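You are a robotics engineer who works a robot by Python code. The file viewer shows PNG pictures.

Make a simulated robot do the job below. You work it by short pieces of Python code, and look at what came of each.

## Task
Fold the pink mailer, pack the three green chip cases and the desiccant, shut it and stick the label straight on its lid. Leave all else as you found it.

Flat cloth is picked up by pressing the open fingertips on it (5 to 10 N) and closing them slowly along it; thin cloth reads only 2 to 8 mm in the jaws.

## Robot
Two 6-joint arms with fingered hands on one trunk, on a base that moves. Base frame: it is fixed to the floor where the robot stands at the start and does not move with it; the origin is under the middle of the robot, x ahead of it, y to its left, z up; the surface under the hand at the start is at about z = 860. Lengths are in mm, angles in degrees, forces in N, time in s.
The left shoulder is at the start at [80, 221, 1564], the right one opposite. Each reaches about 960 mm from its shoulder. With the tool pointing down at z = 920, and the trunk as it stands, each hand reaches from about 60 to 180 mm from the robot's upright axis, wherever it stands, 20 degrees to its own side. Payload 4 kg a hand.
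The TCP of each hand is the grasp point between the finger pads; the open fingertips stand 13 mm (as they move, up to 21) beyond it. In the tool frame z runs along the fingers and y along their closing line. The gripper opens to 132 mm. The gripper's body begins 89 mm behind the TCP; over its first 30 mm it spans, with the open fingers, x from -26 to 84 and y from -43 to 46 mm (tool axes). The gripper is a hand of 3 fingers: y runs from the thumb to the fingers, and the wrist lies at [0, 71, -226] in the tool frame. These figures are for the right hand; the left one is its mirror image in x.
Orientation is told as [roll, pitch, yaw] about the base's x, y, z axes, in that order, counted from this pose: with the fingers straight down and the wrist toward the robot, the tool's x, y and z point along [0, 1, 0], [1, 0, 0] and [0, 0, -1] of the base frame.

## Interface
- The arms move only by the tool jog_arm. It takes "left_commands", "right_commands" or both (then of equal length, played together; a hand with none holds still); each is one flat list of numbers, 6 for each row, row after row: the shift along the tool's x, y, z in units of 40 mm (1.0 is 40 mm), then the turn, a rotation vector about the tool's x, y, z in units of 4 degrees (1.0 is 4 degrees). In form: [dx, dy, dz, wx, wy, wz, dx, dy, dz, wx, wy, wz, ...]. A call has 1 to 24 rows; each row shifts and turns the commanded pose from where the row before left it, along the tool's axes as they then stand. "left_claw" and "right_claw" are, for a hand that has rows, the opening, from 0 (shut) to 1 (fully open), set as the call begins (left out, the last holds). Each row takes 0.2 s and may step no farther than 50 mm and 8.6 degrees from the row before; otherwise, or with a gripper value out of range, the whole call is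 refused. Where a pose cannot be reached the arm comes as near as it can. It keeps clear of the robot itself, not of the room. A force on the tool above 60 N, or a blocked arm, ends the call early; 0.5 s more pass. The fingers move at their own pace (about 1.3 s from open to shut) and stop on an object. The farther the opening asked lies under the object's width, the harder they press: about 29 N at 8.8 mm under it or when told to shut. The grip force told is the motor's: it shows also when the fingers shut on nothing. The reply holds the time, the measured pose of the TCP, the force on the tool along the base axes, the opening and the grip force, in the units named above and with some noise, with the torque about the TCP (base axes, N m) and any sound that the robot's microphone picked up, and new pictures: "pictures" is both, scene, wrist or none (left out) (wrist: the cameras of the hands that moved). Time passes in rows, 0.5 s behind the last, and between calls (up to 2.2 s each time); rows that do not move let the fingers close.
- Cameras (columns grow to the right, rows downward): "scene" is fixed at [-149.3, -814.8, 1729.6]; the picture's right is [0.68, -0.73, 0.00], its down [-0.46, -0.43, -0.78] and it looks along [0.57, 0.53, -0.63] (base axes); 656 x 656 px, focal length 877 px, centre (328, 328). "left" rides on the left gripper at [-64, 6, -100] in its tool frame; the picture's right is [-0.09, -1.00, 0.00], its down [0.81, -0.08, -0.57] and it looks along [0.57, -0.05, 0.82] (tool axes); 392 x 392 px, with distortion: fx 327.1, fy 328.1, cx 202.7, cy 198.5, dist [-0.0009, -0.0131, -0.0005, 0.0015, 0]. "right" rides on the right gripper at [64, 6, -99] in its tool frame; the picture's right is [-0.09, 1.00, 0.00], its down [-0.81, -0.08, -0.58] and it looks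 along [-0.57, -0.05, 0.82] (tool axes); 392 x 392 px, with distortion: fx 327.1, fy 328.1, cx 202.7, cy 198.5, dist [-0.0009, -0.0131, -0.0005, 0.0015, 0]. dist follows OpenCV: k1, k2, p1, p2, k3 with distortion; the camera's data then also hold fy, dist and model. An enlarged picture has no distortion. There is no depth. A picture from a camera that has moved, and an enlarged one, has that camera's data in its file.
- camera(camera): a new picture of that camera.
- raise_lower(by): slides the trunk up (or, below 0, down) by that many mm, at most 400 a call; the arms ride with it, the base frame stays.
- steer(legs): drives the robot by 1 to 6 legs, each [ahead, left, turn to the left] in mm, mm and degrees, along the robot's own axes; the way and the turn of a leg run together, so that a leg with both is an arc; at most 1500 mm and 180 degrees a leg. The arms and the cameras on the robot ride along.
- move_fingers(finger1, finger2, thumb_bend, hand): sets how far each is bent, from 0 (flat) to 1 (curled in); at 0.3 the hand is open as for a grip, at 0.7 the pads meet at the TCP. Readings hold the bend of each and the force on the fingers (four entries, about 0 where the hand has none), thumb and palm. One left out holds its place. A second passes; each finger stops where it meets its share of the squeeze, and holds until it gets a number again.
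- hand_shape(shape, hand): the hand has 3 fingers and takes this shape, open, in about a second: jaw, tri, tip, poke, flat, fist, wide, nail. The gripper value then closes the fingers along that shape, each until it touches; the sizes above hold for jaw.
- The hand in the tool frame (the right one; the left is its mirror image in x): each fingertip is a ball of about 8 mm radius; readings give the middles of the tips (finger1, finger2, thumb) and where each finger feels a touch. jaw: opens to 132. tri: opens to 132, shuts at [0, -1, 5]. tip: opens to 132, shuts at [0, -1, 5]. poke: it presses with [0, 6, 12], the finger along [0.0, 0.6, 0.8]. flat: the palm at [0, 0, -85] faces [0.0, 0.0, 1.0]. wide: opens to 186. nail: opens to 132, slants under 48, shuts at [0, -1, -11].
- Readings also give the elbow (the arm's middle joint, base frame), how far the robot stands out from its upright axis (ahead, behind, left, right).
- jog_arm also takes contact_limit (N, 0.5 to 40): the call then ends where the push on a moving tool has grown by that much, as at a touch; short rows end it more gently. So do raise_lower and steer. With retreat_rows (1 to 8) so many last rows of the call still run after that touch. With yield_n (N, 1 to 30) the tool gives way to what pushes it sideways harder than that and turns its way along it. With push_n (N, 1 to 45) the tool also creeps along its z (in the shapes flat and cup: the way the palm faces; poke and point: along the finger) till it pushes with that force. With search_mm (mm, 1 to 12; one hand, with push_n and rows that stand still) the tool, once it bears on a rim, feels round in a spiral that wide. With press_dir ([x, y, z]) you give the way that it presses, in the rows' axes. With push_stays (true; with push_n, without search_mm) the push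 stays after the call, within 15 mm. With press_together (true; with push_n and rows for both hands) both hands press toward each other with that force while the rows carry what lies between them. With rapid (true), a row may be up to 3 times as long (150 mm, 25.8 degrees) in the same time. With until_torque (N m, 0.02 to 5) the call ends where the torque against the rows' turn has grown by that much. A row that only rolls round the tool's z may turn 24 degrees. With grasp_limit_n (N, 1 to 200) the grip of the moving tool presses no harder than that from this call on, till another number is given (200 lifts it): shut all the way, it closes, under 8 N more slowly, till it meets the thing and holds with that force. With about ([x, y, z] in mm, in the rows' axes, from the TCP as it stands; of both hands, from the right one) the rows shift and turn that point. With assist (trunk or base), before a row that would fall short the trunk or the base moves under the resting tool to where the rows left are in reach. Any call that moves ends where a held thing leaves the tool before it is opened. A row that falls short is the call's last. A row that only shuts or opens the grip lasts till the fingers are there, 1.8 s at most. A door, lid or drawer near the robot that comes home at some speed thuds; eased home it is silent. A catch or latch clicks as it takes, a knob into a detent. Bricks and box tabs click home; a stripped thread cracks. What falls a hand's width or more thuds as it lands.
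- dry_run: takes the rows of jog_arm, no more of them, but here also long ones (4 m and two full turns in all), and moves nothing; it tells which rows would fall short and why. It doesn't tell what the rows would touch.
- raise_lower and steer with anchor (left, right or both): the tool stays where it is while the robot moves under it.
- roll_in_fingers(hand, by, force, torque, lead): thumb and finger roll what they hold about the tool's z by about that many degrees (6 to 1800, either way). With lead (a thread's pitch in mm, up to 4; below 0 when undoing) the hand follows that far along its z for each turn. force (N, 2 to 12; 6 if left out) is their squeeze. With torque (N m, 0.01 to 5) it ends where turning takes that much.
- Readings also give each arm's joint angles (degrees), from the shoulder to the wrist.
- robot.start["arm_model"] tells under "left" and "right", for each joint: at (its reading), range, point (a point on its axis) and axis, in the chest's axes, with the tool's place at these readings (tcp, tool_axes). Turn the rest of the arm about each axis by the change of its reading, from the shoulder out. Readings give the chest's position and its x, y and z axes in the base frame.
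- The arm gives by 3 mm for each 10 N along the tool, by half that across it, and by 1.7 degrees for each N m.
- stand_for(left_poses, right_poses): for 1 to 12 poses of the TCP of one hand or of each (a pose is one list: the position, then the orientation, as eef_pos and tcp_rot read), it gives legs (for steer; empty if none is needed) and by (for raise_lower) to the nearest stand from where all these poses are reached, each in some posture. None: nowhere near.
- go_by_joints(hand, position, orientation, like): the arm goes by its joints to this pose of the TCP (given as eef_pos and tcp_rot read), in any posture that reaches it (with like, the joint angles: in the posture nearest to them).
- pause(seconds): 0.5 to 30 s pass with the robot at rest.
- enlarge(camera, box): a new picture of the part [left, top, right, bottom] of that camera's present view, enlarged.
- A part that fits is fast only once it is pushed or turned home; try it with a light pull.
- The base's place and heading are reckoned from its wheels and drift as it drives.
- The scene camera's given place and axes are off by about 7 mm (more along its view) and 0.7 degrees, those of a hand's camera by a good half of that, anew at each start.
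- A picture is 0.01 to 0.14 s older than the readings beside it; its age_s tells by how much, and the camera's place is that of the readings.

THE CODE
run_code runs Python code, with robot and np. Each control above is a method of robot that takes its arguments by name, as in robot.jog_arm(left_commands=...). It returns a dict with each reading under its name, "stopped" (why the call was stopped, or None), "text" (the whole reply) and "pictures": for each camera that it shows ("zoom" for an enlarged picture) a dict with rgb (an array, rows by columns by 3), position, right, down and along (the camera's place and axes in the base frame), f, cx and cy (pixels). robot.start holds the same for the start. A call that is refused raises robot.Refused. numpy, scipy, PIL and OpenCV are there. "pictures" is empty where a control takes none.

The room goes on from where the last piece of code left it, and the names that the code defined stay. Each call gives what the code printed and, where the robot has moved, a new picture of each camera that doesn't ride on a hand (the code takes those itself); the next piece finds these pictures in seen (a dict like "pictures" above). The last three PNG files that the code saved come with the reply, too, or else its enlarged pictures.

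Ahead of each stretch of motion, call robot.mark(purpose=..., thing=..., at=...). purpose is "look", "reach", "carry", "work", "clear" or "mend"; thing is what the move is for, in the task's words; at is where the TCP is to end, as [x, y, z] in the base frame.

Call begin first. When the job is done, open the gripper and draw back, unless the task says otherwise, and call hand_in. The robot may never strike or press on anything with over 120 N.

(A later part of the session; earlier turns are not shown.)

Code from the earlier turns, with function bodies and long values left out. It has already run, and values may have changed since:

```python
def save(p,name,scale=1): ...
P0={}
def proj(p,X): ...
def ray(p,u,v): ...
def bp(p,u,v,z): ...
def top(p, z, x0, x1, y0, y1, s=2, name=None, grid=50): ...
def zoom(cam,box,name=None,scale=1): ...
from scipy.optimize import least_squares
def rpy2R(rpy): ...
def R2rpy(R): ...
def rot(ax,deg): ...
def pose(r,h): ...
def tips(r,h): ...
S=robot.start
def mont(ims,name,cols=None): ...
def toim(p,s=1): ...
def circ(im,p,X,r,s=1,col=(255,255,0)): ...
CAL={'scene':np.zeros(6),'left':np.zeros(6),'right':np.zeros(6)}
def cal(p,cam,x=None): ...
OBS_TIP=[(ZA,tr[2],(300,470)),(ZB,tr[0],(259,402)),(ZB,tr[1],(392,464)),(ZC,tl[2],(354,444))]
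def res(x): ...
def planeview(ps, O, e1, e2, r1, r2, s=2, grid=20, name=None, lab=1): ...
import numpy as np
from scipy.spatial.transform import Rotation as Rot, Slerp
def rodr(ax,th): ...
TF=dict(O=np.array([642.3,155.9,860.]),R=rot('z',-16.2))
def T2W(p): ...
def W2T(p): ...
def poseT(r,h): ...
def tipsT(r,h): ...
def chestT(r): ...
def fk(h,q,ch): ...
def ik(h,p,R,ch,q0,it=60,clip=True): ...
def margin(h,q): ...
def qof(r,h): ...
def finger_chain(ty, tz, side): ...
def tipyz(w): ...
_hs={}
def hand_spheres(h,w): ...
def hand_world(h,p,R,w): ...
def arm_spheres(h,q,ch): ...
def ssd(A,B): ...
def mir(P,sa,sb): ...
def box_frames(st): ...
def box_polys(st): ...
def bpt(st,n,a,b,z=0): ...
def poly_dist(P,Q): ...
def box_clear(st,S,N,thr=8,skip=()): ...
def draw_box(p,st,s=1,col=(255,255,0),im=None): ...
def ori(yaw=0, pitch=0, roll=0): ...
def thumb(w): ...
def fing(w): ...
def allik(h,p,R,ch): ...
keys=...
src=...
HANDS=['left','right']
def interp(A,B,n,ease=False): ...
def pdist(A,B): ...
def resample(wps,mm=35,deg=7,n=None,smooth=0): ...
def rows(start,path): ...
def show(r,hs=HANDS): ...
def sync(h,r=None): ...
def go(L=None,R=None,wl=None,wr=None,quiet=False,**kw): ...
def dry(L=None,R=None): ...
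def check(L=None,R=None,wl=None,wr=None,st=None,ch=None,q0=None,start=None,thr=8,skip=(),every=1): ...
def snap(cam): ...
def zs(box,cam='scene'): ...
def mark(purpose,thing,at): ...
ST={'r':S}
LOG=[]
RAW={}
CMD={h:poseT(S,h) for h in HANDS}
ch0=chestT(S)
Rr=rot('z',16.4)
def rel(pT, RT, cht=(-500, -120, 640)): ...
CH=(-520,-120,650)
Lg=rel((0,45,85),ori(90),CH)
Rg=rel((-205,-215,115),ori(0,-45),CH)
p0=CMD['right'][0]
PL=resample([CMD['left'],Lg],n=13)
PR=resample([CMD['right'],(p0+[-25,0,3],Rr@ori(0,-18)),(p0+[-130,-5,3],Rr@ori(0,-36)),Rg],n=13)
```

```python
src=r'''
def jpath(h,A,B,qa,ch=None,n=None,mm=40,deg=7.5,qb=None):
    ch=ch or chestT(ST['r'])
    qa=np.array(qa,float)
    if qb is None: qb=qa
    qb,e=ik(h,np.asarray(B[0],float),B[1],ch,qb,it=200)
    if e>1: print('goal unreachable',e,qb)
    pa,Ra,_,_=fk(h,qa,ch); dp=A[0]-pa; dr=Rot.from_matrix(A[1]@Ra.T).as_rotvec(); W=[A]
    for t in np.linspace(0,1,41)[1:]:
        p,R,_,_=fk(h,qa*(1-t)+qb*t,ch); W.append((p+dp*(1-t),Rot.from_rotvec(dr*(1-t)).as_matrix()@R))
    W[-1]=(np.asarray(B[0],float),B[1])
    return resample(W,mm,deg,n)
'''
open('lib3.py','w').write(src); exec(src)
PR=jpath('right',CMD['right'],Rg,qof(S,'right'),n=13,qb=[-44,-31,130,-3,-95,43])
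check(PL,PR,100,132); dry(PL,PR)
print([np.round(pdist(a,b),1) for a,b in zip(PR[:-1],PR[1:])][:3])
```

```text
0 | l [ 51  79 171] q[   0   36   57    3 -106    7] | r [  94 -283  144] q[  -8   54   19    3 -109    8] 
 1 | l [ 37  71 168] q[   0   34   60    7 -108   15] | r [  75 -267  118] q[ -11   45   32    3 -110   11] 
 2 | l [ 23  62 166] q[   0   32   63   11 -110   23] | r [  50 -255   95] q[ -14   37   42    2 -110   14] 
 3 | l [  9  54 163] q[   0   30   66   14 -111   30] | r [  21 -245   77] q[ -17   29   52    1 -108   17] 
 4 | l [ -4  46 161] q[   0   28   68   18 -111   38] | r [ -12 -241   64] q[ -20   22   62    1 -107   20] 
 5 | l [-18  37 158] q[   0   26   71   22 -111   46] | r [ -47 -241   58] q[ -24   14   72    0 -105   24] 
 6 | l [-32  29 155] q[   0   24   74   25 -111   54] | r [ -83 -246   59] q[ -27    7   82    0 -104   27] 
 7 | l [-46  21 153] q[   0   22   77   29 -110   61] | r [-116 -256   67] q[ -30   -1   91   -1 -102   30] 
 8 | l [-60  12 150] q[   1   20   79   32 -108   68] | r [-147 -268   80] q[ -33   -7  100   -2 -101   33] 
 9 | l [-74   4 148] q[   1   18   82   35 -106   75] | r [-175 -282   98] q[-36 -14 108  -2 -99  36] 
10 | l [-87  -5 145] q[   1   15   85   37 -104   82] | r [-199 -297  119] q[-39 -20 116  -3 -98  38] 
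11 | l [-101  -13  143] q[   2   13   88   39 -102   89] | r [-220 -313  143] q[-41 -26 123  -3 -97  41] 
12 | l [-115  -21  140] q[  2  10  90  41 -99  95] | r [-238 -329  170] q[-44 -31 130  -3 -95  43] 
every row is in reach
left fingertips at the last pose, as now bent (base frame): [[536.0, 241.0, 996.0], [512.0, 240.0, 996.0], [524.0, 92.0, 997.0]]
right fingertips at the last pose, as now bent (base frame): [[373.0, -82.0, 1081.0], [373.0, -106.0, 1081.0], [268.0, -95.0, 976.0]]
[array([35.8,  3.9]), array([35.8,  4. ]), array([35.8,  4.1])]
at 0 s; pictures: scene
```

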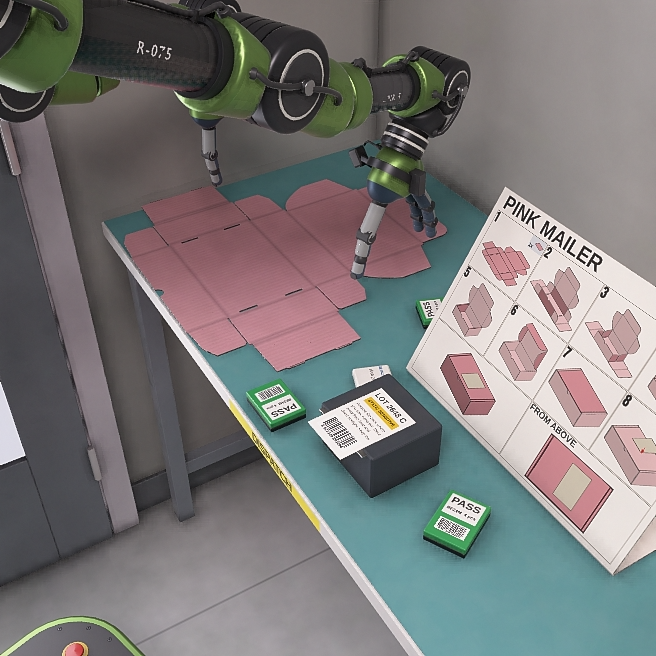

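```python
W=[CMD['right'],(p0+[-6,0,-17],Rr@ori(0,-6)),(p0+[-25,0,-30],Rr@ori(0,-17)),(p0+[-110,-8,-28],Rr@ori(0,-33)),Rg]
PR=resample(W,n=13,smooth=6)
check(PL,PR,100,132); dry(PL,PR)
```

```text
0 | l [ 51  79 171] q[   0   36   57    3 -106    7] | r [ 102 -300  155] q[  -5   45   39    3 -115    6] ERR13 
 1 | l [ 37  71 168] q[   0   34   60    7 -108   15] | r [  92 -300  147] q[  -6   35   54    3 -115    7] ERR15 dq16 
 2 | l [ 23  62 166] q[   0   32   63   11 -110   23] | r [  75 -301  142] q[  -7   27   68    3 -115    7] ERR5 
 3 | l [  9  54 163] q[   0   30   66   14 -111   30] | r [  43 -304  142] q[  -8   18   82    2 -114    9] 
 4 | l [ -4  46 161] q[   0   28   68   18 -111   38] | r [  12 -307  143] q[ -10    9   92    2 -111   10] 
 5 | l [-18  37 158] q[   0   26   71   22 -111   46] | r [ -20 -310  146] q[ -12    3  100    1 -109   12] 
 6 | l [-32  29 155] q[   0   24   74   25 -111   54] | r [ -51 -312  149] q[ -14   -2  106    1 -108   14] 
 7 | l [-46  21 153] q[   0   22   77   29 -110   61] | r [ -82 -315  153] q[ -17   -7  112    1 -107   17] 
 8 | l [-60  12 150] q[   1   20   79   32 -108   68] | r [-113 -318  156] q[ -20  -13  116    0 -105   20] 
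 9 | l [-74   4 148] q[   1   18   82   35 -106   75] | r [-145 -321  160] q[ -24  -17  121    0 -103   24] 
10 | l [-87  -5 145] q[   1   15   85   37 -104   82] | r [-176 -323  163] q[ -29  -22  124   -1 -100   29] 
11 | l [-101  -13  143] q[   2   13   88   39 -102   89] | r [-207 -326  167] q[-36 -27 128  -2 -98  35] 
12 | l [-115  -21  140] q[  2  10  90  41 -99  95] | r [-238 -329  170] q[-44 -31 130  -3 -95  43] 
right hand would fall short: row 1, 2, 3, 4, 5, 6, 7, 8, 9, 10, 11, 12, 13 (row 1: joint 5 at its end (1 is at the shoulder); short by 16.0 mm and 6.0 degrees; another posture of the arm reaches the last pose; with assist the robot looks for a place from which the rows are in reach)
left fingertips at the last pose, as now bent (base frame): [[536.0, 241.0, 996.0], [512.0, 240.0, 996.0], [524.0, 92.0, 997.0]]
right fingertips at the last pose, as now bent (base frame): [[373.0, -82.0, 1081.0], [373.0, -106.0, 1081.0], [268.0, -95.0, 976.0]]
at 0 s; pictures: scene
```

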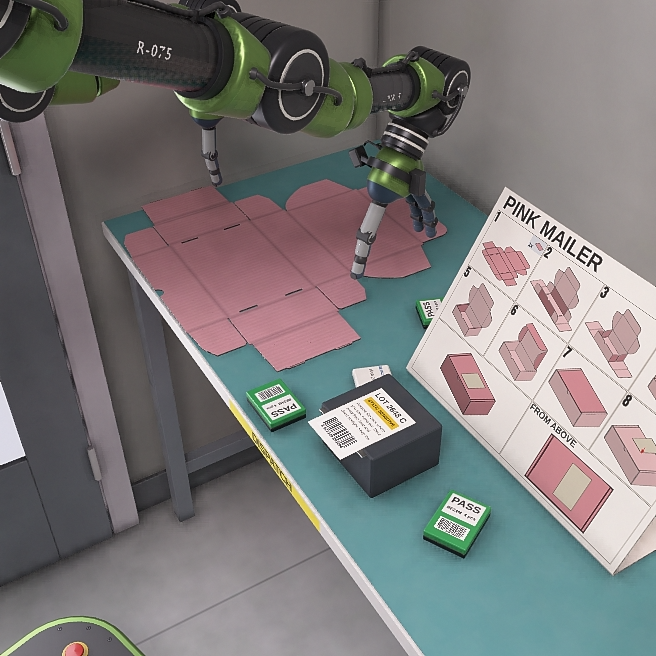

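```python
W=[CMD['right'],(p0+[6,0,-14],Rr@ori(0,-6.5)),(p0+[-2,0,-24],Rr@ori(0,-14)),(p0+[-18,0,-28],Rr@ori(0,-21.5)),(p0+[-45,-2,-28],Rr@ori(0,-28)),(p0+[-110,-8,-24],Rr@ori(0,-35)),Rg]
PR=W[1:5]+resample(W[4:],n=9)
check(PL,PR,100,132); dry(PL,PR)
```

```text
0 | l [ 51  79 171] q[   0   36   57    3 -106    7] | r [ 115 -300  157] q[  -5   48   32    3 -114    5] 
 1 | l [ 37  71 168] q[   0   34   60    7 -108   15] | r [ 107 -300  147] q[  -6   37   51    3 -115    6] dq19 
 2 | l [ 23  62 166] q[   0   32   63   11 -110   23] | r [  91 -300  143] q[  -7   28   67    2 -113    7] dq15 
 3 | l [  9  54 163] q[   0   30   66   14 -111   30] | r [  64 -302  143] q[  -8   19   80    2 -110    8] 
 4 | l [ -4  46 161] q[   0   28   68   18 -111   38] | r [  30 -305  146] q[  -9   11   90    1 -110   10] 
 5 | l [-18  37 158] q[   0   26   71   22 -111   46] | r [  -3 -308  148] q[ -11    4   98    1 -108   11] 
 6 | l [-32  29 155] q[   0   24   74   25 -111   54] | r [ -37 -311  151] q[ -14   -1  105    1 -107   14] 
 7 | l [-46  21 153] q[   0   22   77   29 -110   61] | r [ -70 -314  154] q[ -16   -6  111    1 -106   16] 
 8 | l [-60  12 150] q[   1   20   79   32 -108   68] | r [-104 -317  157] q[ -19  -12  116    0 -105   19] 
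 9 | l [-74   4 148] q[   1   18   82   35 -106   75] | r [-138 -320  161] q[ -23  -17  120    0 -103   23] 
10 | l [-87  -5 145] q[   1   15   85   37 -104   82] | r [-171 -323  164] q[ -29  -22  124   -1 -100   28] 
11 | l [-101  -13  143] q[   2   13   88   39 -102   89] | r [-205 -326  167] q[-35 -27 127  -2 -98  35] 
12 | l [-115  -21  140] q[  2  10  90  41 -99  95] | r [-238 -329  170] q[-44 -31 130  -3 -95  43] 
right hand would fall short: row 1, 2, 3, 4, 5, 6, 7, 8, 9, 10, 11, 12, 13 (row 1: joint 5 at its end (1 is at the shoulder); short by 11.0 mm and 6.0 degrees; another posture of the arm reaches the last pose; with assist the robot looks for a place from which the rows are in reach)
left fingertips at the last pose, as now bent (base frame): [[536.0, 241.0, 996.0], [512.0, 240.0, 996.0], [524.0, 92.0, 997.0]]
right fingertips at the last pose, as now bent (base frame): [[373.0, -82.0, 1081.0], [373.0, -106.0, 1081.0], [268.0, -94.0, 976.0]]
at 0 s; pictures: scene
```

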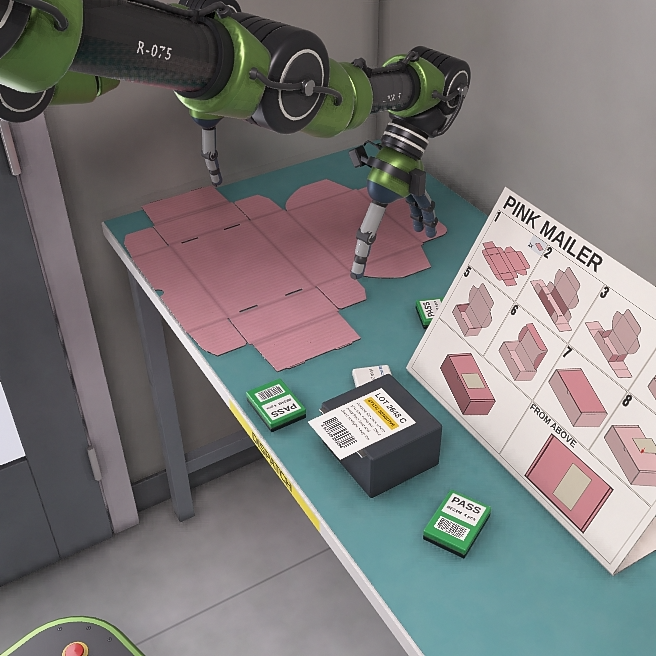

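```python
def fkc(h,q,r=None):
    r=r or ST['r']; ch=chestT(r); p,R,_,_=fk(h,np.array(q,float),ch); pa,Ra,_,_=fk(h,qof(r,h),ch); A=poseT(r,h)
    return p+A[0]-pa,A[1]@Ra.T@R
QS=[[-6,53,23,3,-109,6],[-7,46,34,3,-107,7],[-8,37,49,2,-106,8],[-9,28,64,2,-106,9],[-10,19,78,1,-106,10],[-11,11,90,1,-106,11]]
W=[fkc('right',q) for q in QS]
PR=W+resample([W[-1],Rg],n=8); PL=resample([CMD['left'],Lg],n=14)
PL=[(p,rot('y',-7*np.sin(np.pi*(i+1)/14))@R) for i,(p,R) in enumerate(PL)]
check(PL,PR,100,132); dry(PL,PR)
print([np.round(pdist(a,b),1) for a,b in zip([CMD['right']]+PR[:-1],PR)])
```

```text
0 | l [ 52  80 171] q[   0   35   59    3 -105    7] | r [ 125 -286  153] q[ -6  67   2   3 -93   5] ERR4 
 1 | l [ 39  72 169] q[   0   32   63    7 -106   13] | r [ 127 -276  135] q[ -6  78   2  -5 115  -1] ERR934 dq208 
 2 | l [ 26  64 166] q[   0   29   67   11 -107   20] | r [ 122 -273  126] q[ -5  71   2 -15 115 -13] ERR945 
 3 | l [ 13  56 164] q[   0   27   71   14 -107   27] | r [ 102 -272  127] q[  0  72   2 -53 115 -54] ERR850 dq42 
 4 | l [  1  49 161] q[   0   25   74   18 -107   34] | r [  73 -281  132] q[ -10   20   78 -164  107 -170] ERR100 dq116 
 5 | l [-12  41 159] q[   1   23   77   22 -107   40] | r [  39 -290  142] q[ -11   12   90 -164  107 -169] ERR100 
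 6 | l [-25  33 157] q[   1   21   79   25 -107   47] | r [   4 -295  145] q[ -13    6   98 -164  107 -167] ERR101 
 7 | l [-38  25 154] q[   1   19   81   28 -106   54] | r [ -30 -299  149] q[ -15    0  104 -164  107 -165] ERR102 
 8 | l [-51  18 152] q[   1   17   83   31 -106   61] | r [ -65 -304  153] q[ -17   -5  111 -164  107 -163] ERR104 
 9 | l [-64  10 150] q[   2   16   85   34 -105   68] | r [-100 -309  156] q[ -20  -11  116 -164  106 -160] ERR106 
10 | l [-76   2 147] q[   2   14   86   36 -104   74] | r [-134 -314  160] q[ -24  -16  121 -164  104 -156] ERR110 
11 | l [-89  -6 145] q[   2   13   87   38 -102   81] | r [-169 -319  163] q[ -29  -22  125 -164  102 -151] ERR114 
12 | l [-102  -14  143] q[   2   12   89   39 -101   88] | r [-204 -324  167] q[ -36  -27  129 -164   99 -145] ERR121 
13 | l [-115  -21  140] q[  2  10  90  41 -99  95] | r [-238 -329  170] q[ -44  -31  132 -164   97 -136] ERR130 
every row is in reach
left fingertips at the last pose, as now bent (base frame): [[536.0, 240.0, 996.0], [512.0, 240.0, 996.0], [524.0, 91.0, 997.0]]
right fingertips at the last pose, as now bent (base frame): [[373.0, -82.0, 1081.0], [373.0, -106.0, 1081.0], [268.0, -95.0, 976.0]]
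[array([28. ,  6.7]), array([21.1,  6. ]), array([10.6,  7.1]), array([19.5,  6. ]), array([31.2,  5.1]), array([36.6,  4. ]), array([35.2,  1.3]), array([35.2,  1.3]), array([35.2,  1.3]), array([35.2,  1.3]), array([35.2,  1.3]), array([35.2,  1.3]), array([35.2,  1.3]), array([35.2,  1.3])]
at 0 s; pictures: scene
```

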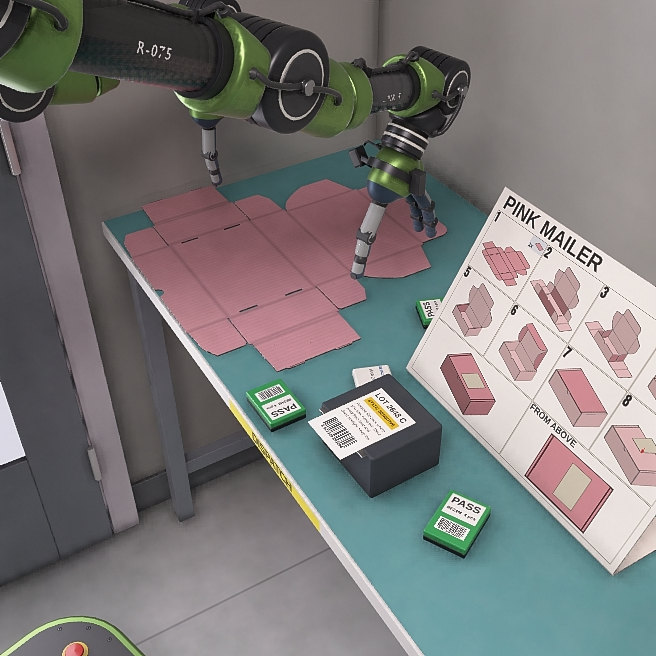

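```python
mark('reach','pink mailer',(0,45,85))
r=go(PL,PR,wl=100)
cur=W2T([r['robot x, y, heading'][0],r['robot x, y, heading'][1],860])[:2]; hd=r['robot x, y, heading'][2]+16.2
d=np.array([-526.5,-120,0])-np.r_[cur,0]; db=rot('z',-(hd-hd/2))@d
print(cur,hd,db)
r=robot.steer(legs=[[float(db[0]),float(db[1]),float(-hd)]]); ST['r']=r; print(r['text'][:300]); print(chestT(r),r['robot x, y, heading'])
for h in HANDS: print(poseT(r,h)[0],R2rpy(poseT(r,h)[1]))
```

```text
t 4.2 stopped: None {}
  left p [-116.9  -20.8  140.6] rpy [ -0.1  -0.1 106.4] dcmd [-1.9  0.5  0.4] [ 0.1 -0.1 -0. ] F [ 0.5  0.1 -0.4] M [ 0.01  0.   -0.01] w 99.3 gf 0.0 ff [0.0, 0.0, 0.0, 0.0, 0.0, 0.0] q [  2.  10.  91.  40. -99.  95.]
  right p [-240.4 -333.   171.4] rpy [  0.2 -45.2  16.2] dcmd [-2.2 -4.4  1.2] [ 0.2 -0.2 -0.1] F [-0.  -0.2  0.1] M [ 0.01 -0.03  0.01] w 131.9 gf 0.0 ff [0.0, 0.0, 0.0, 0.0, 0.0, 0.0] q [-45. -32. 131.  -4. -95.  44.]
  extra {"left joints allow a turn about the tool's z of": [20.0, -70.0], "right joints allow a turn about the tool's z of": [100.0, -60.0]}
[-572.7  -330.61] 16.4 [ 75.77 201.86   0.  ]
time: 6.8
left_eef_pos: [649.1, 201.0, 1001.0]
left_tcp_rot: [0.0, -0.2, 73.9]
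left_force: [0.3, 0.3, 0.3]
left_torque: [0.02, -0.01, -0.02]
left_grip_width: 99.3
left_finger_force: 0.1
left_shape: jaw
left_bend: [0.4, 0.4, 0.4]
left_finger forces: [0.0, 0.1, 0.0, 0.0, 0.0, 0.1]
left_fingertips: [[-
(array([-528.42, -120.3 ,  704.3 ]), array([[ 1.,  0.,  0.],
       [-0.,  1., -0.],
       [-0.,  0.,  1.]])) [100.7, 188.2, -16.4]
[ -6.05  45.21 141.  ] [-0.  -0.2 90.1]
[-212.36 -216.75  172.  ] [  0.2 -45.2   0. ]
at 7 s; pictures: scene
```

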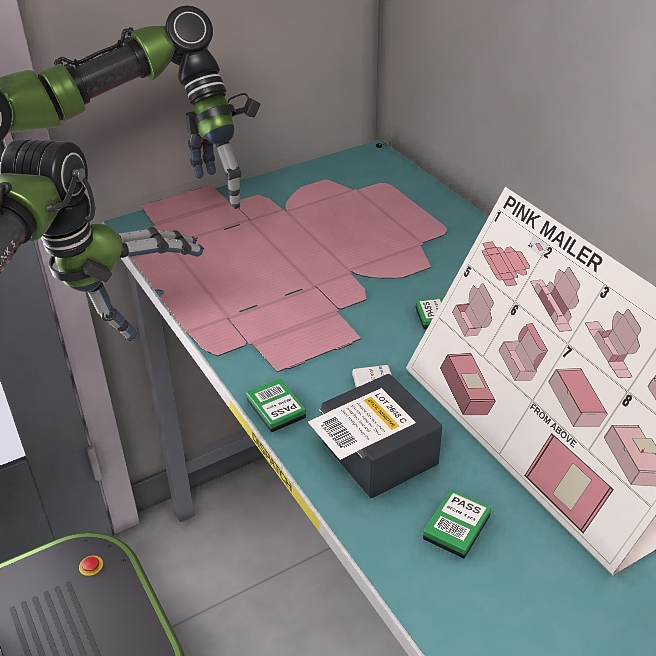

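```python
for h in HANDS: sync(h)
R1=ST['r']; PIC1={c:robot.camera(camera=c)['pictures'][c] for c in ['left','right','scene']}
def tipzoom(r,h,idx,half=30):
    X=tips(r,h)[idx]; uv=proj(cal(P0['scene'],'scene'),X.mean(0) if X.ndim>1 else X)
    u=int(np.clip(uv[0]-half,0,656-2*half)); v=int(np.clip(uv[1]-half,0,656-2*half))
    return zoom('scene',[u,v,u+2*half,v+2*half])
TZ1=[tipzoom(R1,'left',[0,1]),tipzoom(R1,'left',2),tipzoom(R1,'right',[0,1]),tipzoom(R1,'right',2)]
allt=np.vstack([tips(R1,'left'),tips(R1,'right')])
mont([circ(toim(z),cal(z,'scene'),allt,8.3) for z in TZ1],'a.png',2)
mont([circ(draw_box(cal(PIC1[h],h),{},2),cal(PIC1[h],h),tips(R1,h),8.3,2) for h in HANDS],'b.png')
print(R1['left_fingertips'])
```

```text
[[-11.7, 57.4, 4.9], [11.8, 58.7, 4.6], [-0.2, -59.1, 3.8]]
at 7 s; pictures: a.png, b.png
```

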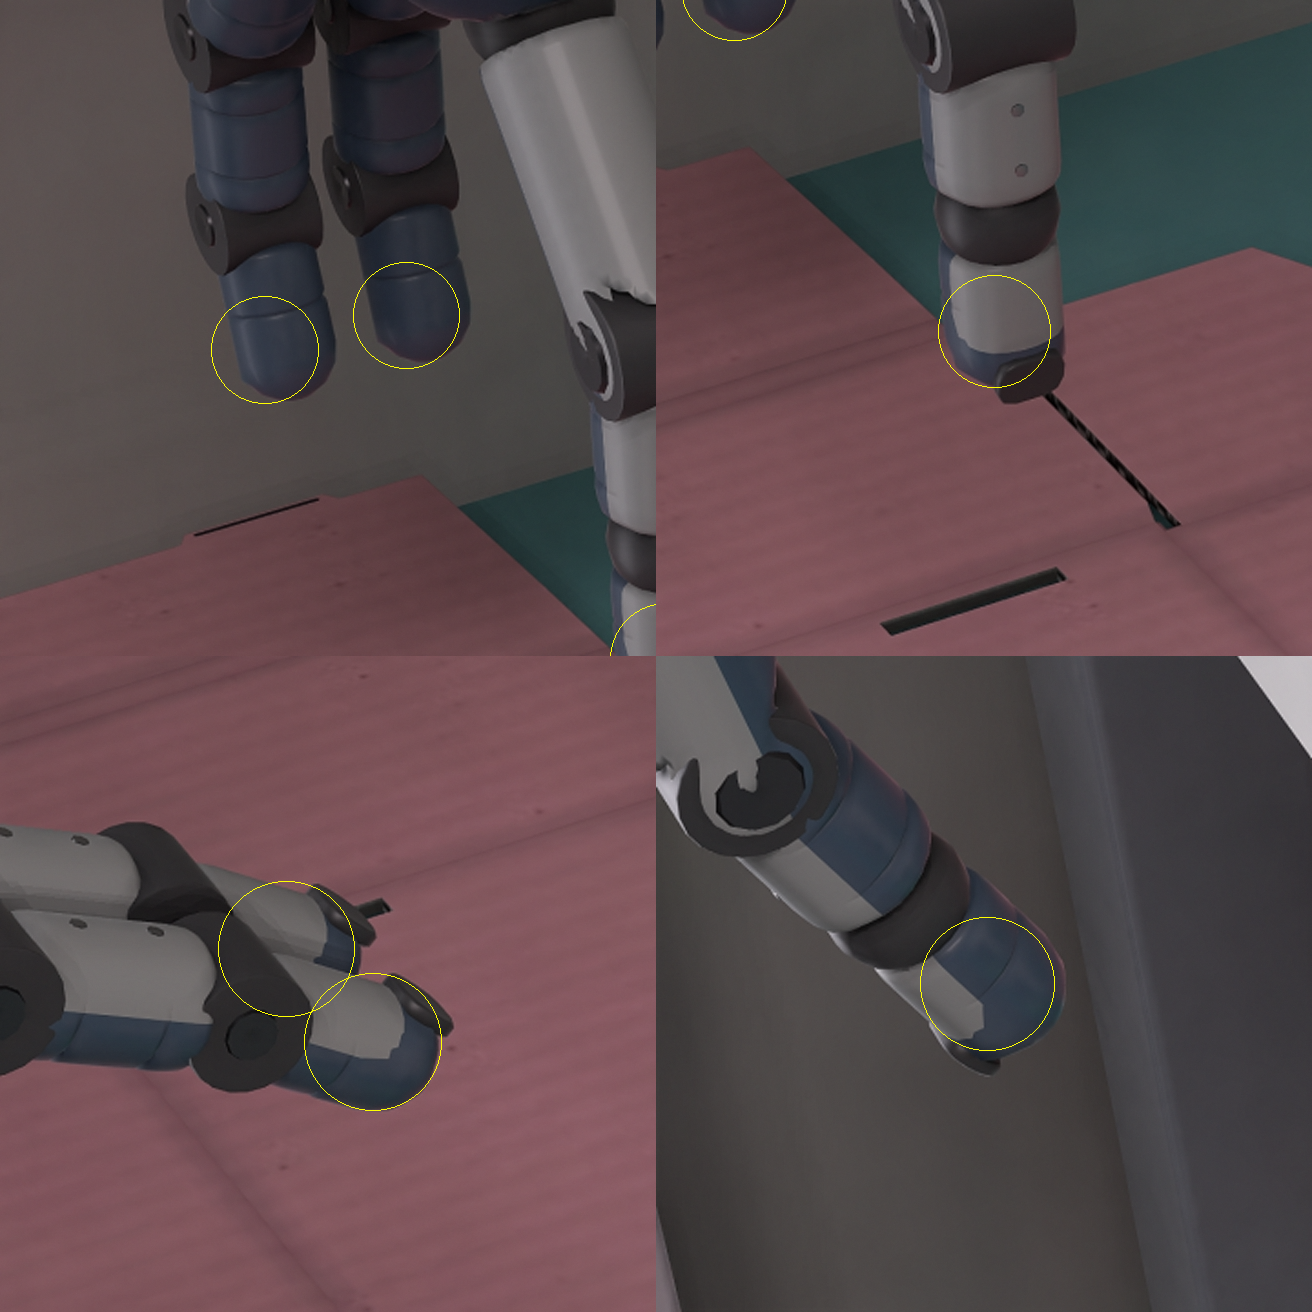

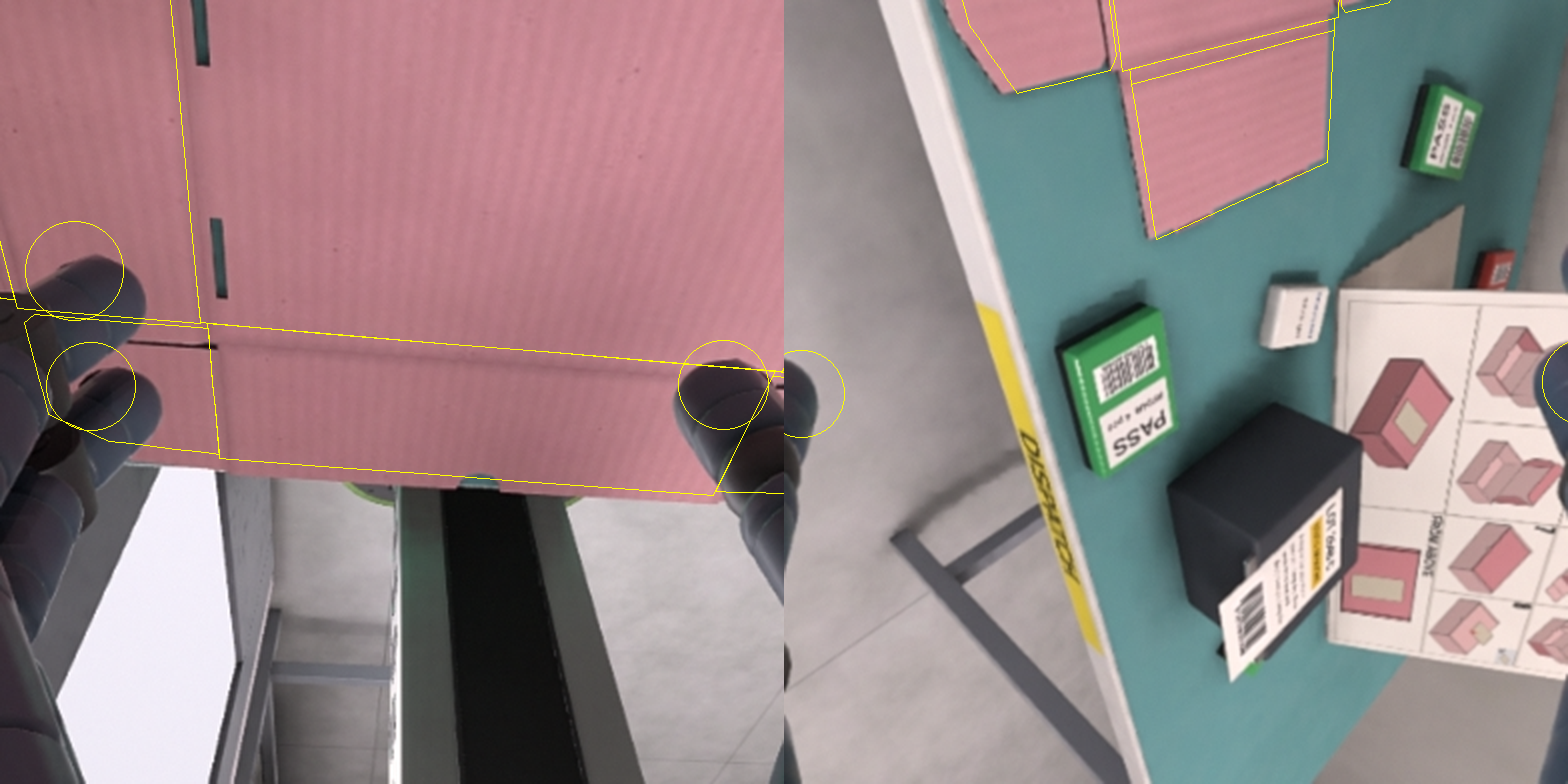

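```python
def tipyz(w): return 8+w/2, 5.0
_hs.clear()
mark('reach','pink mailer',(0,45,16))
r=robot.raise_lower(by=-55); ST['r']=r
for h in HANDS: sync(h)
show(r)
R2=r; PIC2={c:robot.camera(camera=c)['pictures'][c] for c in ['left','right','scene']}
r=go(L=resample([CMD['left'],((0,45,25),ori(90))],mm=22))
r=go(L=resample([CMD['left'],((0,45,10),ori(90))],mm=2),contact_limit=5)
print(r['text'])
```

```text
t 8.0 stopped: None {}
  left p [-4.9 45.4 86.5] rpy [-0.  -0.2 90.1] dcmd [0. 0. 0.] [0. 0. 0.] F [0.3 0.3 0.2] M [-0.01  0.01  0.02] w 99.3 gf 0.1 ff [0.0, 0.0, 0.1, 0.1, 0.0, 0.1] q [   2.    9.   92.   40. -100.   96.]
  right p [-212.9 -215.3  116.4] rpy [  0.2 -45.2   0. ] dcmd [0. 0. 0.] [0. 0. 0.] F [ 0.6 -0.2  0. ] M [ 0.02 -0.03  0.03] w 131.9 gf 0.1 ff [0.1, 0.0, 0.1, 0.1, 0.0, 0.0] q [-45. -32. 131.  -4. -95.  44.]
t 9.1 stopped: None {}
  left p [-0.4 44.5 22.8] rpy [ 0.1 -0.2 90.1] dcmd [-0.4 -0.5 -2.2] [0.2 0.1 0.1] F [-0.8  0.1  0.4] M [-0.   -0.02  0.  ] w 99.3 gf 0.0 ff [0.0, 0.1, 0.0, 0.1, 0.0, 0.0] q [  2.  10.  80.  40. -91.  88.]
  right p [-212.9 -215.3  116.4] rpy [  0.2 -45.2   0. ] dcmd [0. 0. 0.] [0. 0. 0.] F [-0.2 -0.2 -0.3] M [ 0.03 -0.01  0.  ] w 131.9 gf 0.0 ff [0.0, 0.0, 0.0, 0.1, 0.0, 0.0] q [-45. -32. 131.  -4. -95.  44.]
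  extra {"left joints allow a turn about the tool's z of": [50.0, -70.0]}
STOPPED stopped in row 7 (left hand): the force on the tool changed by as much as was asked; the commanded pose now lies on the row's line, as far along as the tool got
t 11.0 stopped: stopped in row 7 (left hand): the force on the tool changed by as much as was asked; the commanded pose now lies on the row's line, as far along as the tool got {}
  left p [ 0.1 46.4 16.3] rpy [ 0.1 -0.3 90.1] dcmd [0.1 1.4 6.3] [0.3 0.1 0.1] F [-0.7 -0.1  0.4] M [ 0.04 -0.03 -0.01] w 98.9 gf 0.2 ff [0.4, 0.2, 0.0, 0.0, 0.1, 0.0] q [  2.  11.  78.  40. -90.  88.]
  right p [-212.4 -215.2  116.2] rpy [  0.2 -45.1   0. ] dcmd [ 0.5  0.1 -0.2] [ 0.   0.1 -0. ] F [0.6 0.1 0. ] M [-0.02  0.   -0.02] w 131.9 gf 0.0 ff [0.1, 0.1, 0.0, 0.0, 0.1, 0.0] q [-45. -32. 131.  -4. -95.  44.]
  extra {'left_touch': [[-10.1, 61.4, 13.9], None, None], "left joints allow a turn about the tool's z of": [50.0, -70.0], 'stopped in row 7 (left hand)': "the force on the tool changed by as much as was asked; the commanded pose now lies on the row's line, as far along as the tool got"}
time: 11.0
left_eef_pos: [655.3, 200.4, 876.3]
left_tcp_rot: [0.1, -0.3, 73.9]
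left_force: [-0.7, 0.1, 0.4]
left_torque: [0.03, -0.04, -0.01]
left_grip_width: 98.9
left_finger_force: 0.2
left_shape: jaw
left_bend: [0.4, 0.4, 0.4]
left_finger forces: [0.4, 0.2, 0.0, 0.0, 0.1, 0.0]
left_fingertips: [[-11.7, 57.4, 4.9], [11.8, 58.7, 4.6], [-0.2, -59.1, 3.8]]
left_touch: [[-10.1, 61.4, 13.9], -, -]
left_joint angles: [2.0, 10.7, 0.0, 78.2, 39.7, -90.2, 87.9]
left_elbow: [341.9, 349.7, 1148.7]
right_eef_pos: [378.3, 8.5, 976.2]
right_tcp_rot: [0.2, -45.1, -16.2]
right_force: [0.6, -0.1, 0.0]
right_torque: [-0.02, 0.01, -0.02]
right_grip_width: 131.9
right_finger_force: 0.0
right_shape: jaw
right_bend: [0.3, 0.3, 0.3]
right_finger forces: [0.1, 0.1, 0.0, 0.0, 0.1, 0.0]
right_fingertips: [[11.9, 73.6, 4.6], [-12.1, 74.0, 5.3], [-0.1, -75.0, 3.8]]
right_joint angles: [-44.8, -31.9, 0.0, 130.8, -3.6, -95.1, 44.1]
right_elbow: [-30.6, -125.8, 1172.4]
left joints allow a turn about the tool's z of: [50.0, -70.0]
trunk travel left (down, up): [-762.0, 78.0]
robot x, y, heading: [100.6, 188.1, -16.4]
stands out: [619.0, 290.0, 295.0, 415.0]
chest position: [101.2, 187.5, 1509.8]
chest axes: [[0.9597, -0.281, -0.0015], [0.281, 0.9597, 0.0], [0.0015, -0.0004, 1.0]]
stopped in row 7 (left hand): the force on the tool changed by as much as was asked; the commanded pose now lies on the row's line, as far along as the tool got
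at 11 s; pictures: scene
```

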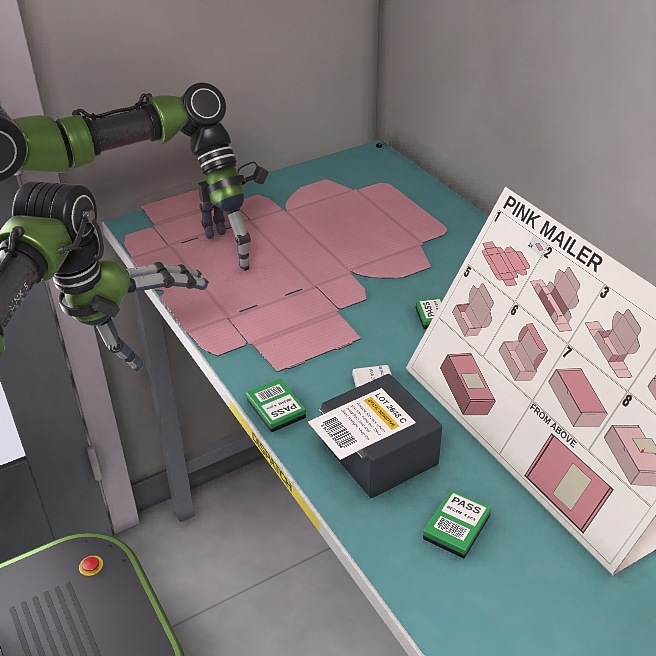

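```python
sync('left'); R3=ST['r']; PIC3={c:robot.camera(camera=c)['pictures'][c] for c in ['left','right','scene']}
HZ={'left':[zoom('left',[0,100,130,230]),zoom('left',[262,130,392,260])],'right':[zoom('right',[0,130,130,260]),zoom('right',[262,130,392,260])]}
ims=[]
for h in HANDS:
    for z in HZ[h]: ims.append(circ(toim(z),z,tips(R3,h),8.3))
mont(ims,'a.png',2)
mont([draw_box(PIC2['left'],{},2),draw_box(PIC3['left'],{},2)],'b.png')
TZ3=[tipzoom(R3,'left',[0,1]),tipzoom(R3,'left',2),tipzoom(R3,'right',[0,1]),tipzoom(R3,'right',2)]
allt=np.vstack([tips(R3,'left'),tips(R3,'right')])
mont([circ(toim(z),cal(z,'scene'),allt,8.3) for z in TZ3],'c.png',2)
```

```text
at 11 s; pictures: a.png, b.png, c.png
```

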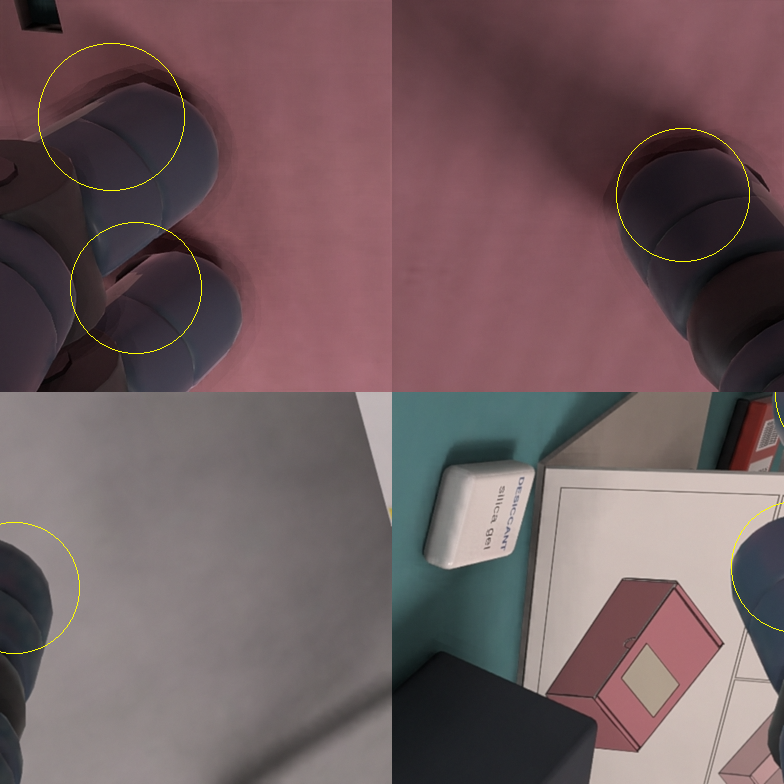

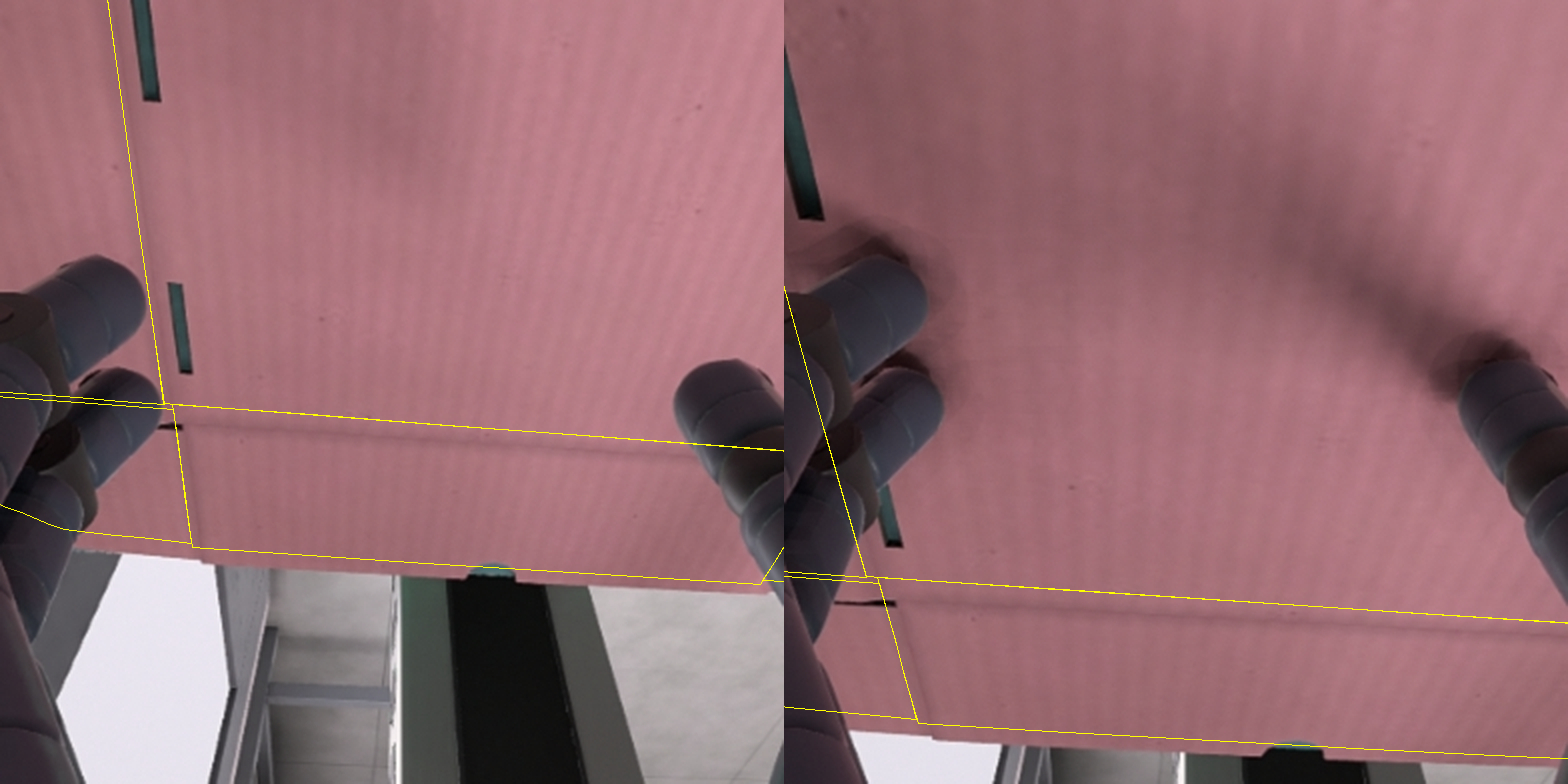

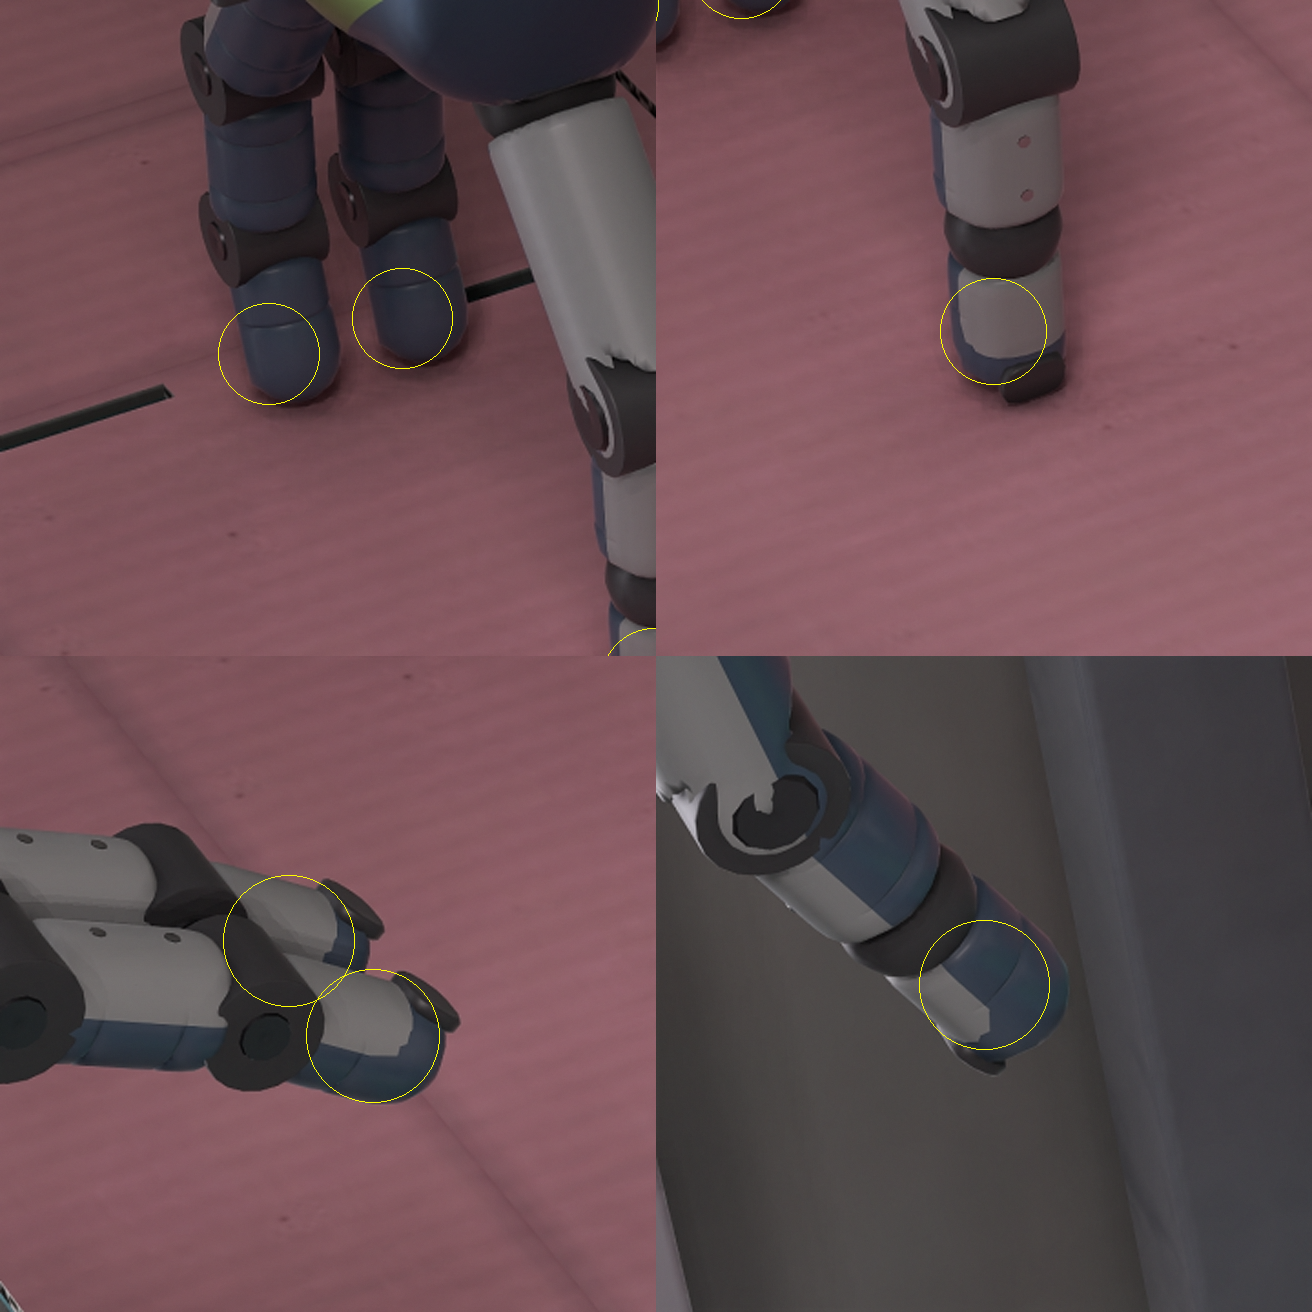

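```python
c0=cal(P0['scene'],'scene')
SC=[((a,b),proj(c0,T2W([a,b,3.0]))) for a,b in [(-73.7,276),(73.7,276),(-73.7,-276),(73.7,-276),(-152.6,120.5),(-152.6,-120.5),(278.5,177),(278.5,-177),(0,0)]]
HP=[(PIC1['left'],'left',0,[((25.5,117.5),(203,65)),((-25.5,117.5),(216,219)),((-58.5,117.5),(222,297)),((-81,120.5),(216,346)),((-152.6,120.5),(222,471)),((-152.6,-120.5),(718,502)),((-152.6,0),(479,489))]),
(PIC2['left'],'left',0,[((25.5,117.5),(152,101)),((-25.5,117.5),(175,283)),((-58.5,117.5),(186,373)),((-81,120.5),(183,427)),((-152.6,120.5),(201,563)),((-152.6,0),(491,579))]),
(PIC3['left'],'left',0,[((25.5,117.5),(27,219)),((-58.5,117.5),(110,547)),((-81,120.5),(112,604)),((-152.6,120.5),(148,740)),((-152.6,0),(511,755))]),
(P0['left'],'left',1,[((58.5,117.5),(604,255)),((25.5,117.5),(675,297)),((81,120.5),(551,235)),((73.7,276),(436,474)),((-73.7,276),(666,633)),((278.5,177),(177,132)),((134,196),(389,306))]),
(P0['right'],'right',1,[((73.7,-276),(311,42))]),
(PIC1['right'],'right',0,[((-73.7,-276),(366,237)),((73.7,-276),(542,161)),((-134,-196),(219,92))])]
l1,r1,l3,r3=tips(R1,'left'),tips(R1,'right'),tips(R3,'left'),tips(R3,'right')
TP=[(TZ1[0],l1[0],(418,310)),(TZ1[0],l1[1],(283,347)),(TZ1[1],l1[2],(348,333)),(TZ1[2],r1[1],(375,384)),(TZ1[3],r1[2],(341,332)),
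    (TZ3[0],l3[0],(418,312)),(TZ3[0],l3[1],(290,353)),(TZ3[1],l3[2],(351,335)),(TZ3[2],r3[1],(380,382)),(TZ3[3],r3[2],(344,330))]
HT=[(HZ['left'][0],'left',l3[0],(146,156),1),(HZ['left'][0],'left',l3[1],(176,316),1),(HZ['left'][1],'left',l3[2],(296,218),1),(HZ['right'][0],'right',r3[2],(-13,216),.7),(HZ['right'][1],'right',r3[1],(404,184),.5)]
def mmres(q,X,uv): return (proj(q,X)-np.array(uv))/q['f']*np.linalg.norm(X-q['position'])
def res(x):
    cs={'scene':x[:6],'left':x[6:12],'right':x[12:18]}; dr=x[18:21]; bl=x[21:25]; r=[]
    def W(a,b): return T2W(rot('z',bl[2])@np.array([a,b,0])*(1+bl[3]/1000)+[bl[0],bl[1],2.6])
    def pre(X): return rot('z',dr[2])@(X-[640,150,0])+[640+dr[0],150+dr[1],0]
    q=cal(P0['scene'],'scene',cs['scene'])
    for (a,b),uv in SC: r+=list(mmres(q,W(a,b),uv)/0.7)
    for p,h,old,L in HP:
        q=cal(p,h,cs[h])
        for (a,b),uv in L: r+=list(mmres(q,pre(W(a,b)) if old else W(a,b),np.array(uv)/2)/1.3)
    for z,X,uv in TP: r+=list(mmres(cal(z,'scene',cs['scene']),X,uv)/0.8)
    for z,X,uv in OBS_TIP:
        Xn=rot('z',-dr[2])@(X-[640+dr[0],150+dr[1],0])+[640,150,0]; r+=list(mmres(cal(z,'scene',cs['scene']),Xn,uv)/1.0)
    for z,h,X,uv,w in HT: r+=list(mmres(cal(z,h,cs[h]),X,uv)/0.7*w)
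    return np.r_[r,x[:3]/[5,5,8],x[3:6]/0.6,x[6:9]/3,x[9:12]/0.35,x[12:15]/3,x[15:18]/0.35,dr/[4,4,.3]]
x0=np.zeros(25); x0[:6]=CAL['scene']
s=least_squares(res,x0,loss='soft_l1'); print(s.x[:6],s.x[6:12],s.x[12:18],'drift',s.x[18:21],'blank',s.x[21:]); print(res(s.x).round(1))
```

```text
[ 1.03 -2.1  -0.44 -0.19 -0.94  0.38] [-2.47 -3.39 -3.05  0.02 -0.16  0.54] [ 1.64 -1.85  3.09 -0.19  0.07  0.13] drift [ 1.1  -2.15 -0.13] blank [-2.51  0.57  0.15 -2.11]
[ 0.3  0.4  0.1  0.1 -0.3  0.7 -0.5  0.5  0.2  0.6 -0.   0.7 -0.1 -0.3 -0.5  0.1 -0.1  0.4 -0.9 -1.1 -0.9 -1.4 -0.7 -0.5  0.3 -0.8  2.7  0.7 -0.   0.5 -0.5
 -0.3  0.   0.7 -0.1 -0.   0.1  0.1  0.5 -0.2  1.  -0.1 -0.3 -0.2 -0.3 -0.3 -0.2 -0.3  0.2 -0.4  0.8 -0.2 -0.5  0.4 -0.4  0.2  0.   0.4  0.2 -0.4 -1.1  0.
 -0.9  0.1  0.4  1.2  0.7  0.9  0.4  0.8  0.1  1.  -0.7 -0.8  1.2  0.   0.8  0.3 -0.5 -0.2  0.9 -0.8  1.2  0.4  0.  -0.5  0.2  0.5 -1.  -0.6  0.3 -1.3  0.5
 -0.2 -0.9 -0.   0.  -1.  -0.6 -0.7  0.7  0.2 -0.3 -1.2  0.3 -0.1 -1.2  0.5  1.3 -0.1 -0.5 -1.1  0.1  0.1  0.2 -0.4 -0.1 -0.3 -1.6  0.6 -0.8 -1.1 -1.   0.1
 -0.5  1.5  0.5 -0.6  1.  -0.5  0.2  0.4  0.3 -0.5 -0.4]
at 11 s; pictures: none, as the robot has not moved
```

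```python
CAL['scene'],CAL['left'],CAL['right']=s.x[:6].copy(),s.x[6:12].copy(),s.x[12:18].copy()
Onew=T2W([s.x[21],s.x[22],0]); TF['O']=Onew; TF['R']=rot('z',-16.2+s.x[23])
for h in HANDS: sync(h)
p,R=CMD['left']
mark('work','pink mailer',p+[-90,-8,0])
r=go(L=[(p,R)]*3+resample([(p,R),(p+[-24,-2,0],R)],mm=8),push_n=6)
z=zs([110,160,450,400]); draw_box(z,dict(a=-24,b=-2),1.5).save('a.png')
```

```text
t 13.0 stopped: None {}
  left p [-19.2  43.2  16.5] rpy [-0.3 -0.2 89.8] dcmd [ 2.1 -0.6  0.2] [-0.1 -0.4 -0.1] F [ 3.2 -0.   7.5] M [ 0.12  0.   -0.1 ] w 102.2 gf 0.1 ff [0.1, 4.4, 0.0, 0.1, 2.3, 0.0] q [  2.   7.  83.  40. -91.  88.]
  right p [-210.8 -215.4  116.2] rpy [  0.2 -45.1  -0.2] dcmd [-0.4 -0.2  0. ] [0. 0. 0.] F [ 0.3 -0.   0.7] M [ 0.   -0.01  0.01] w 131.9 gf 0.1 ff [0.0, 0.0, 0.1, 0.0, 0.0, 0.1] q [-45. -32. 131.  -4. -95.  44.]
  extra {'left_touch': [None, [13.1, 62.6, 13.9], [1.7, -63.9, 13.3]], "left joints allow a turn about the tool's z of": [40.0, -70.0]}
at 13 s; pictures: scene, a.png
```

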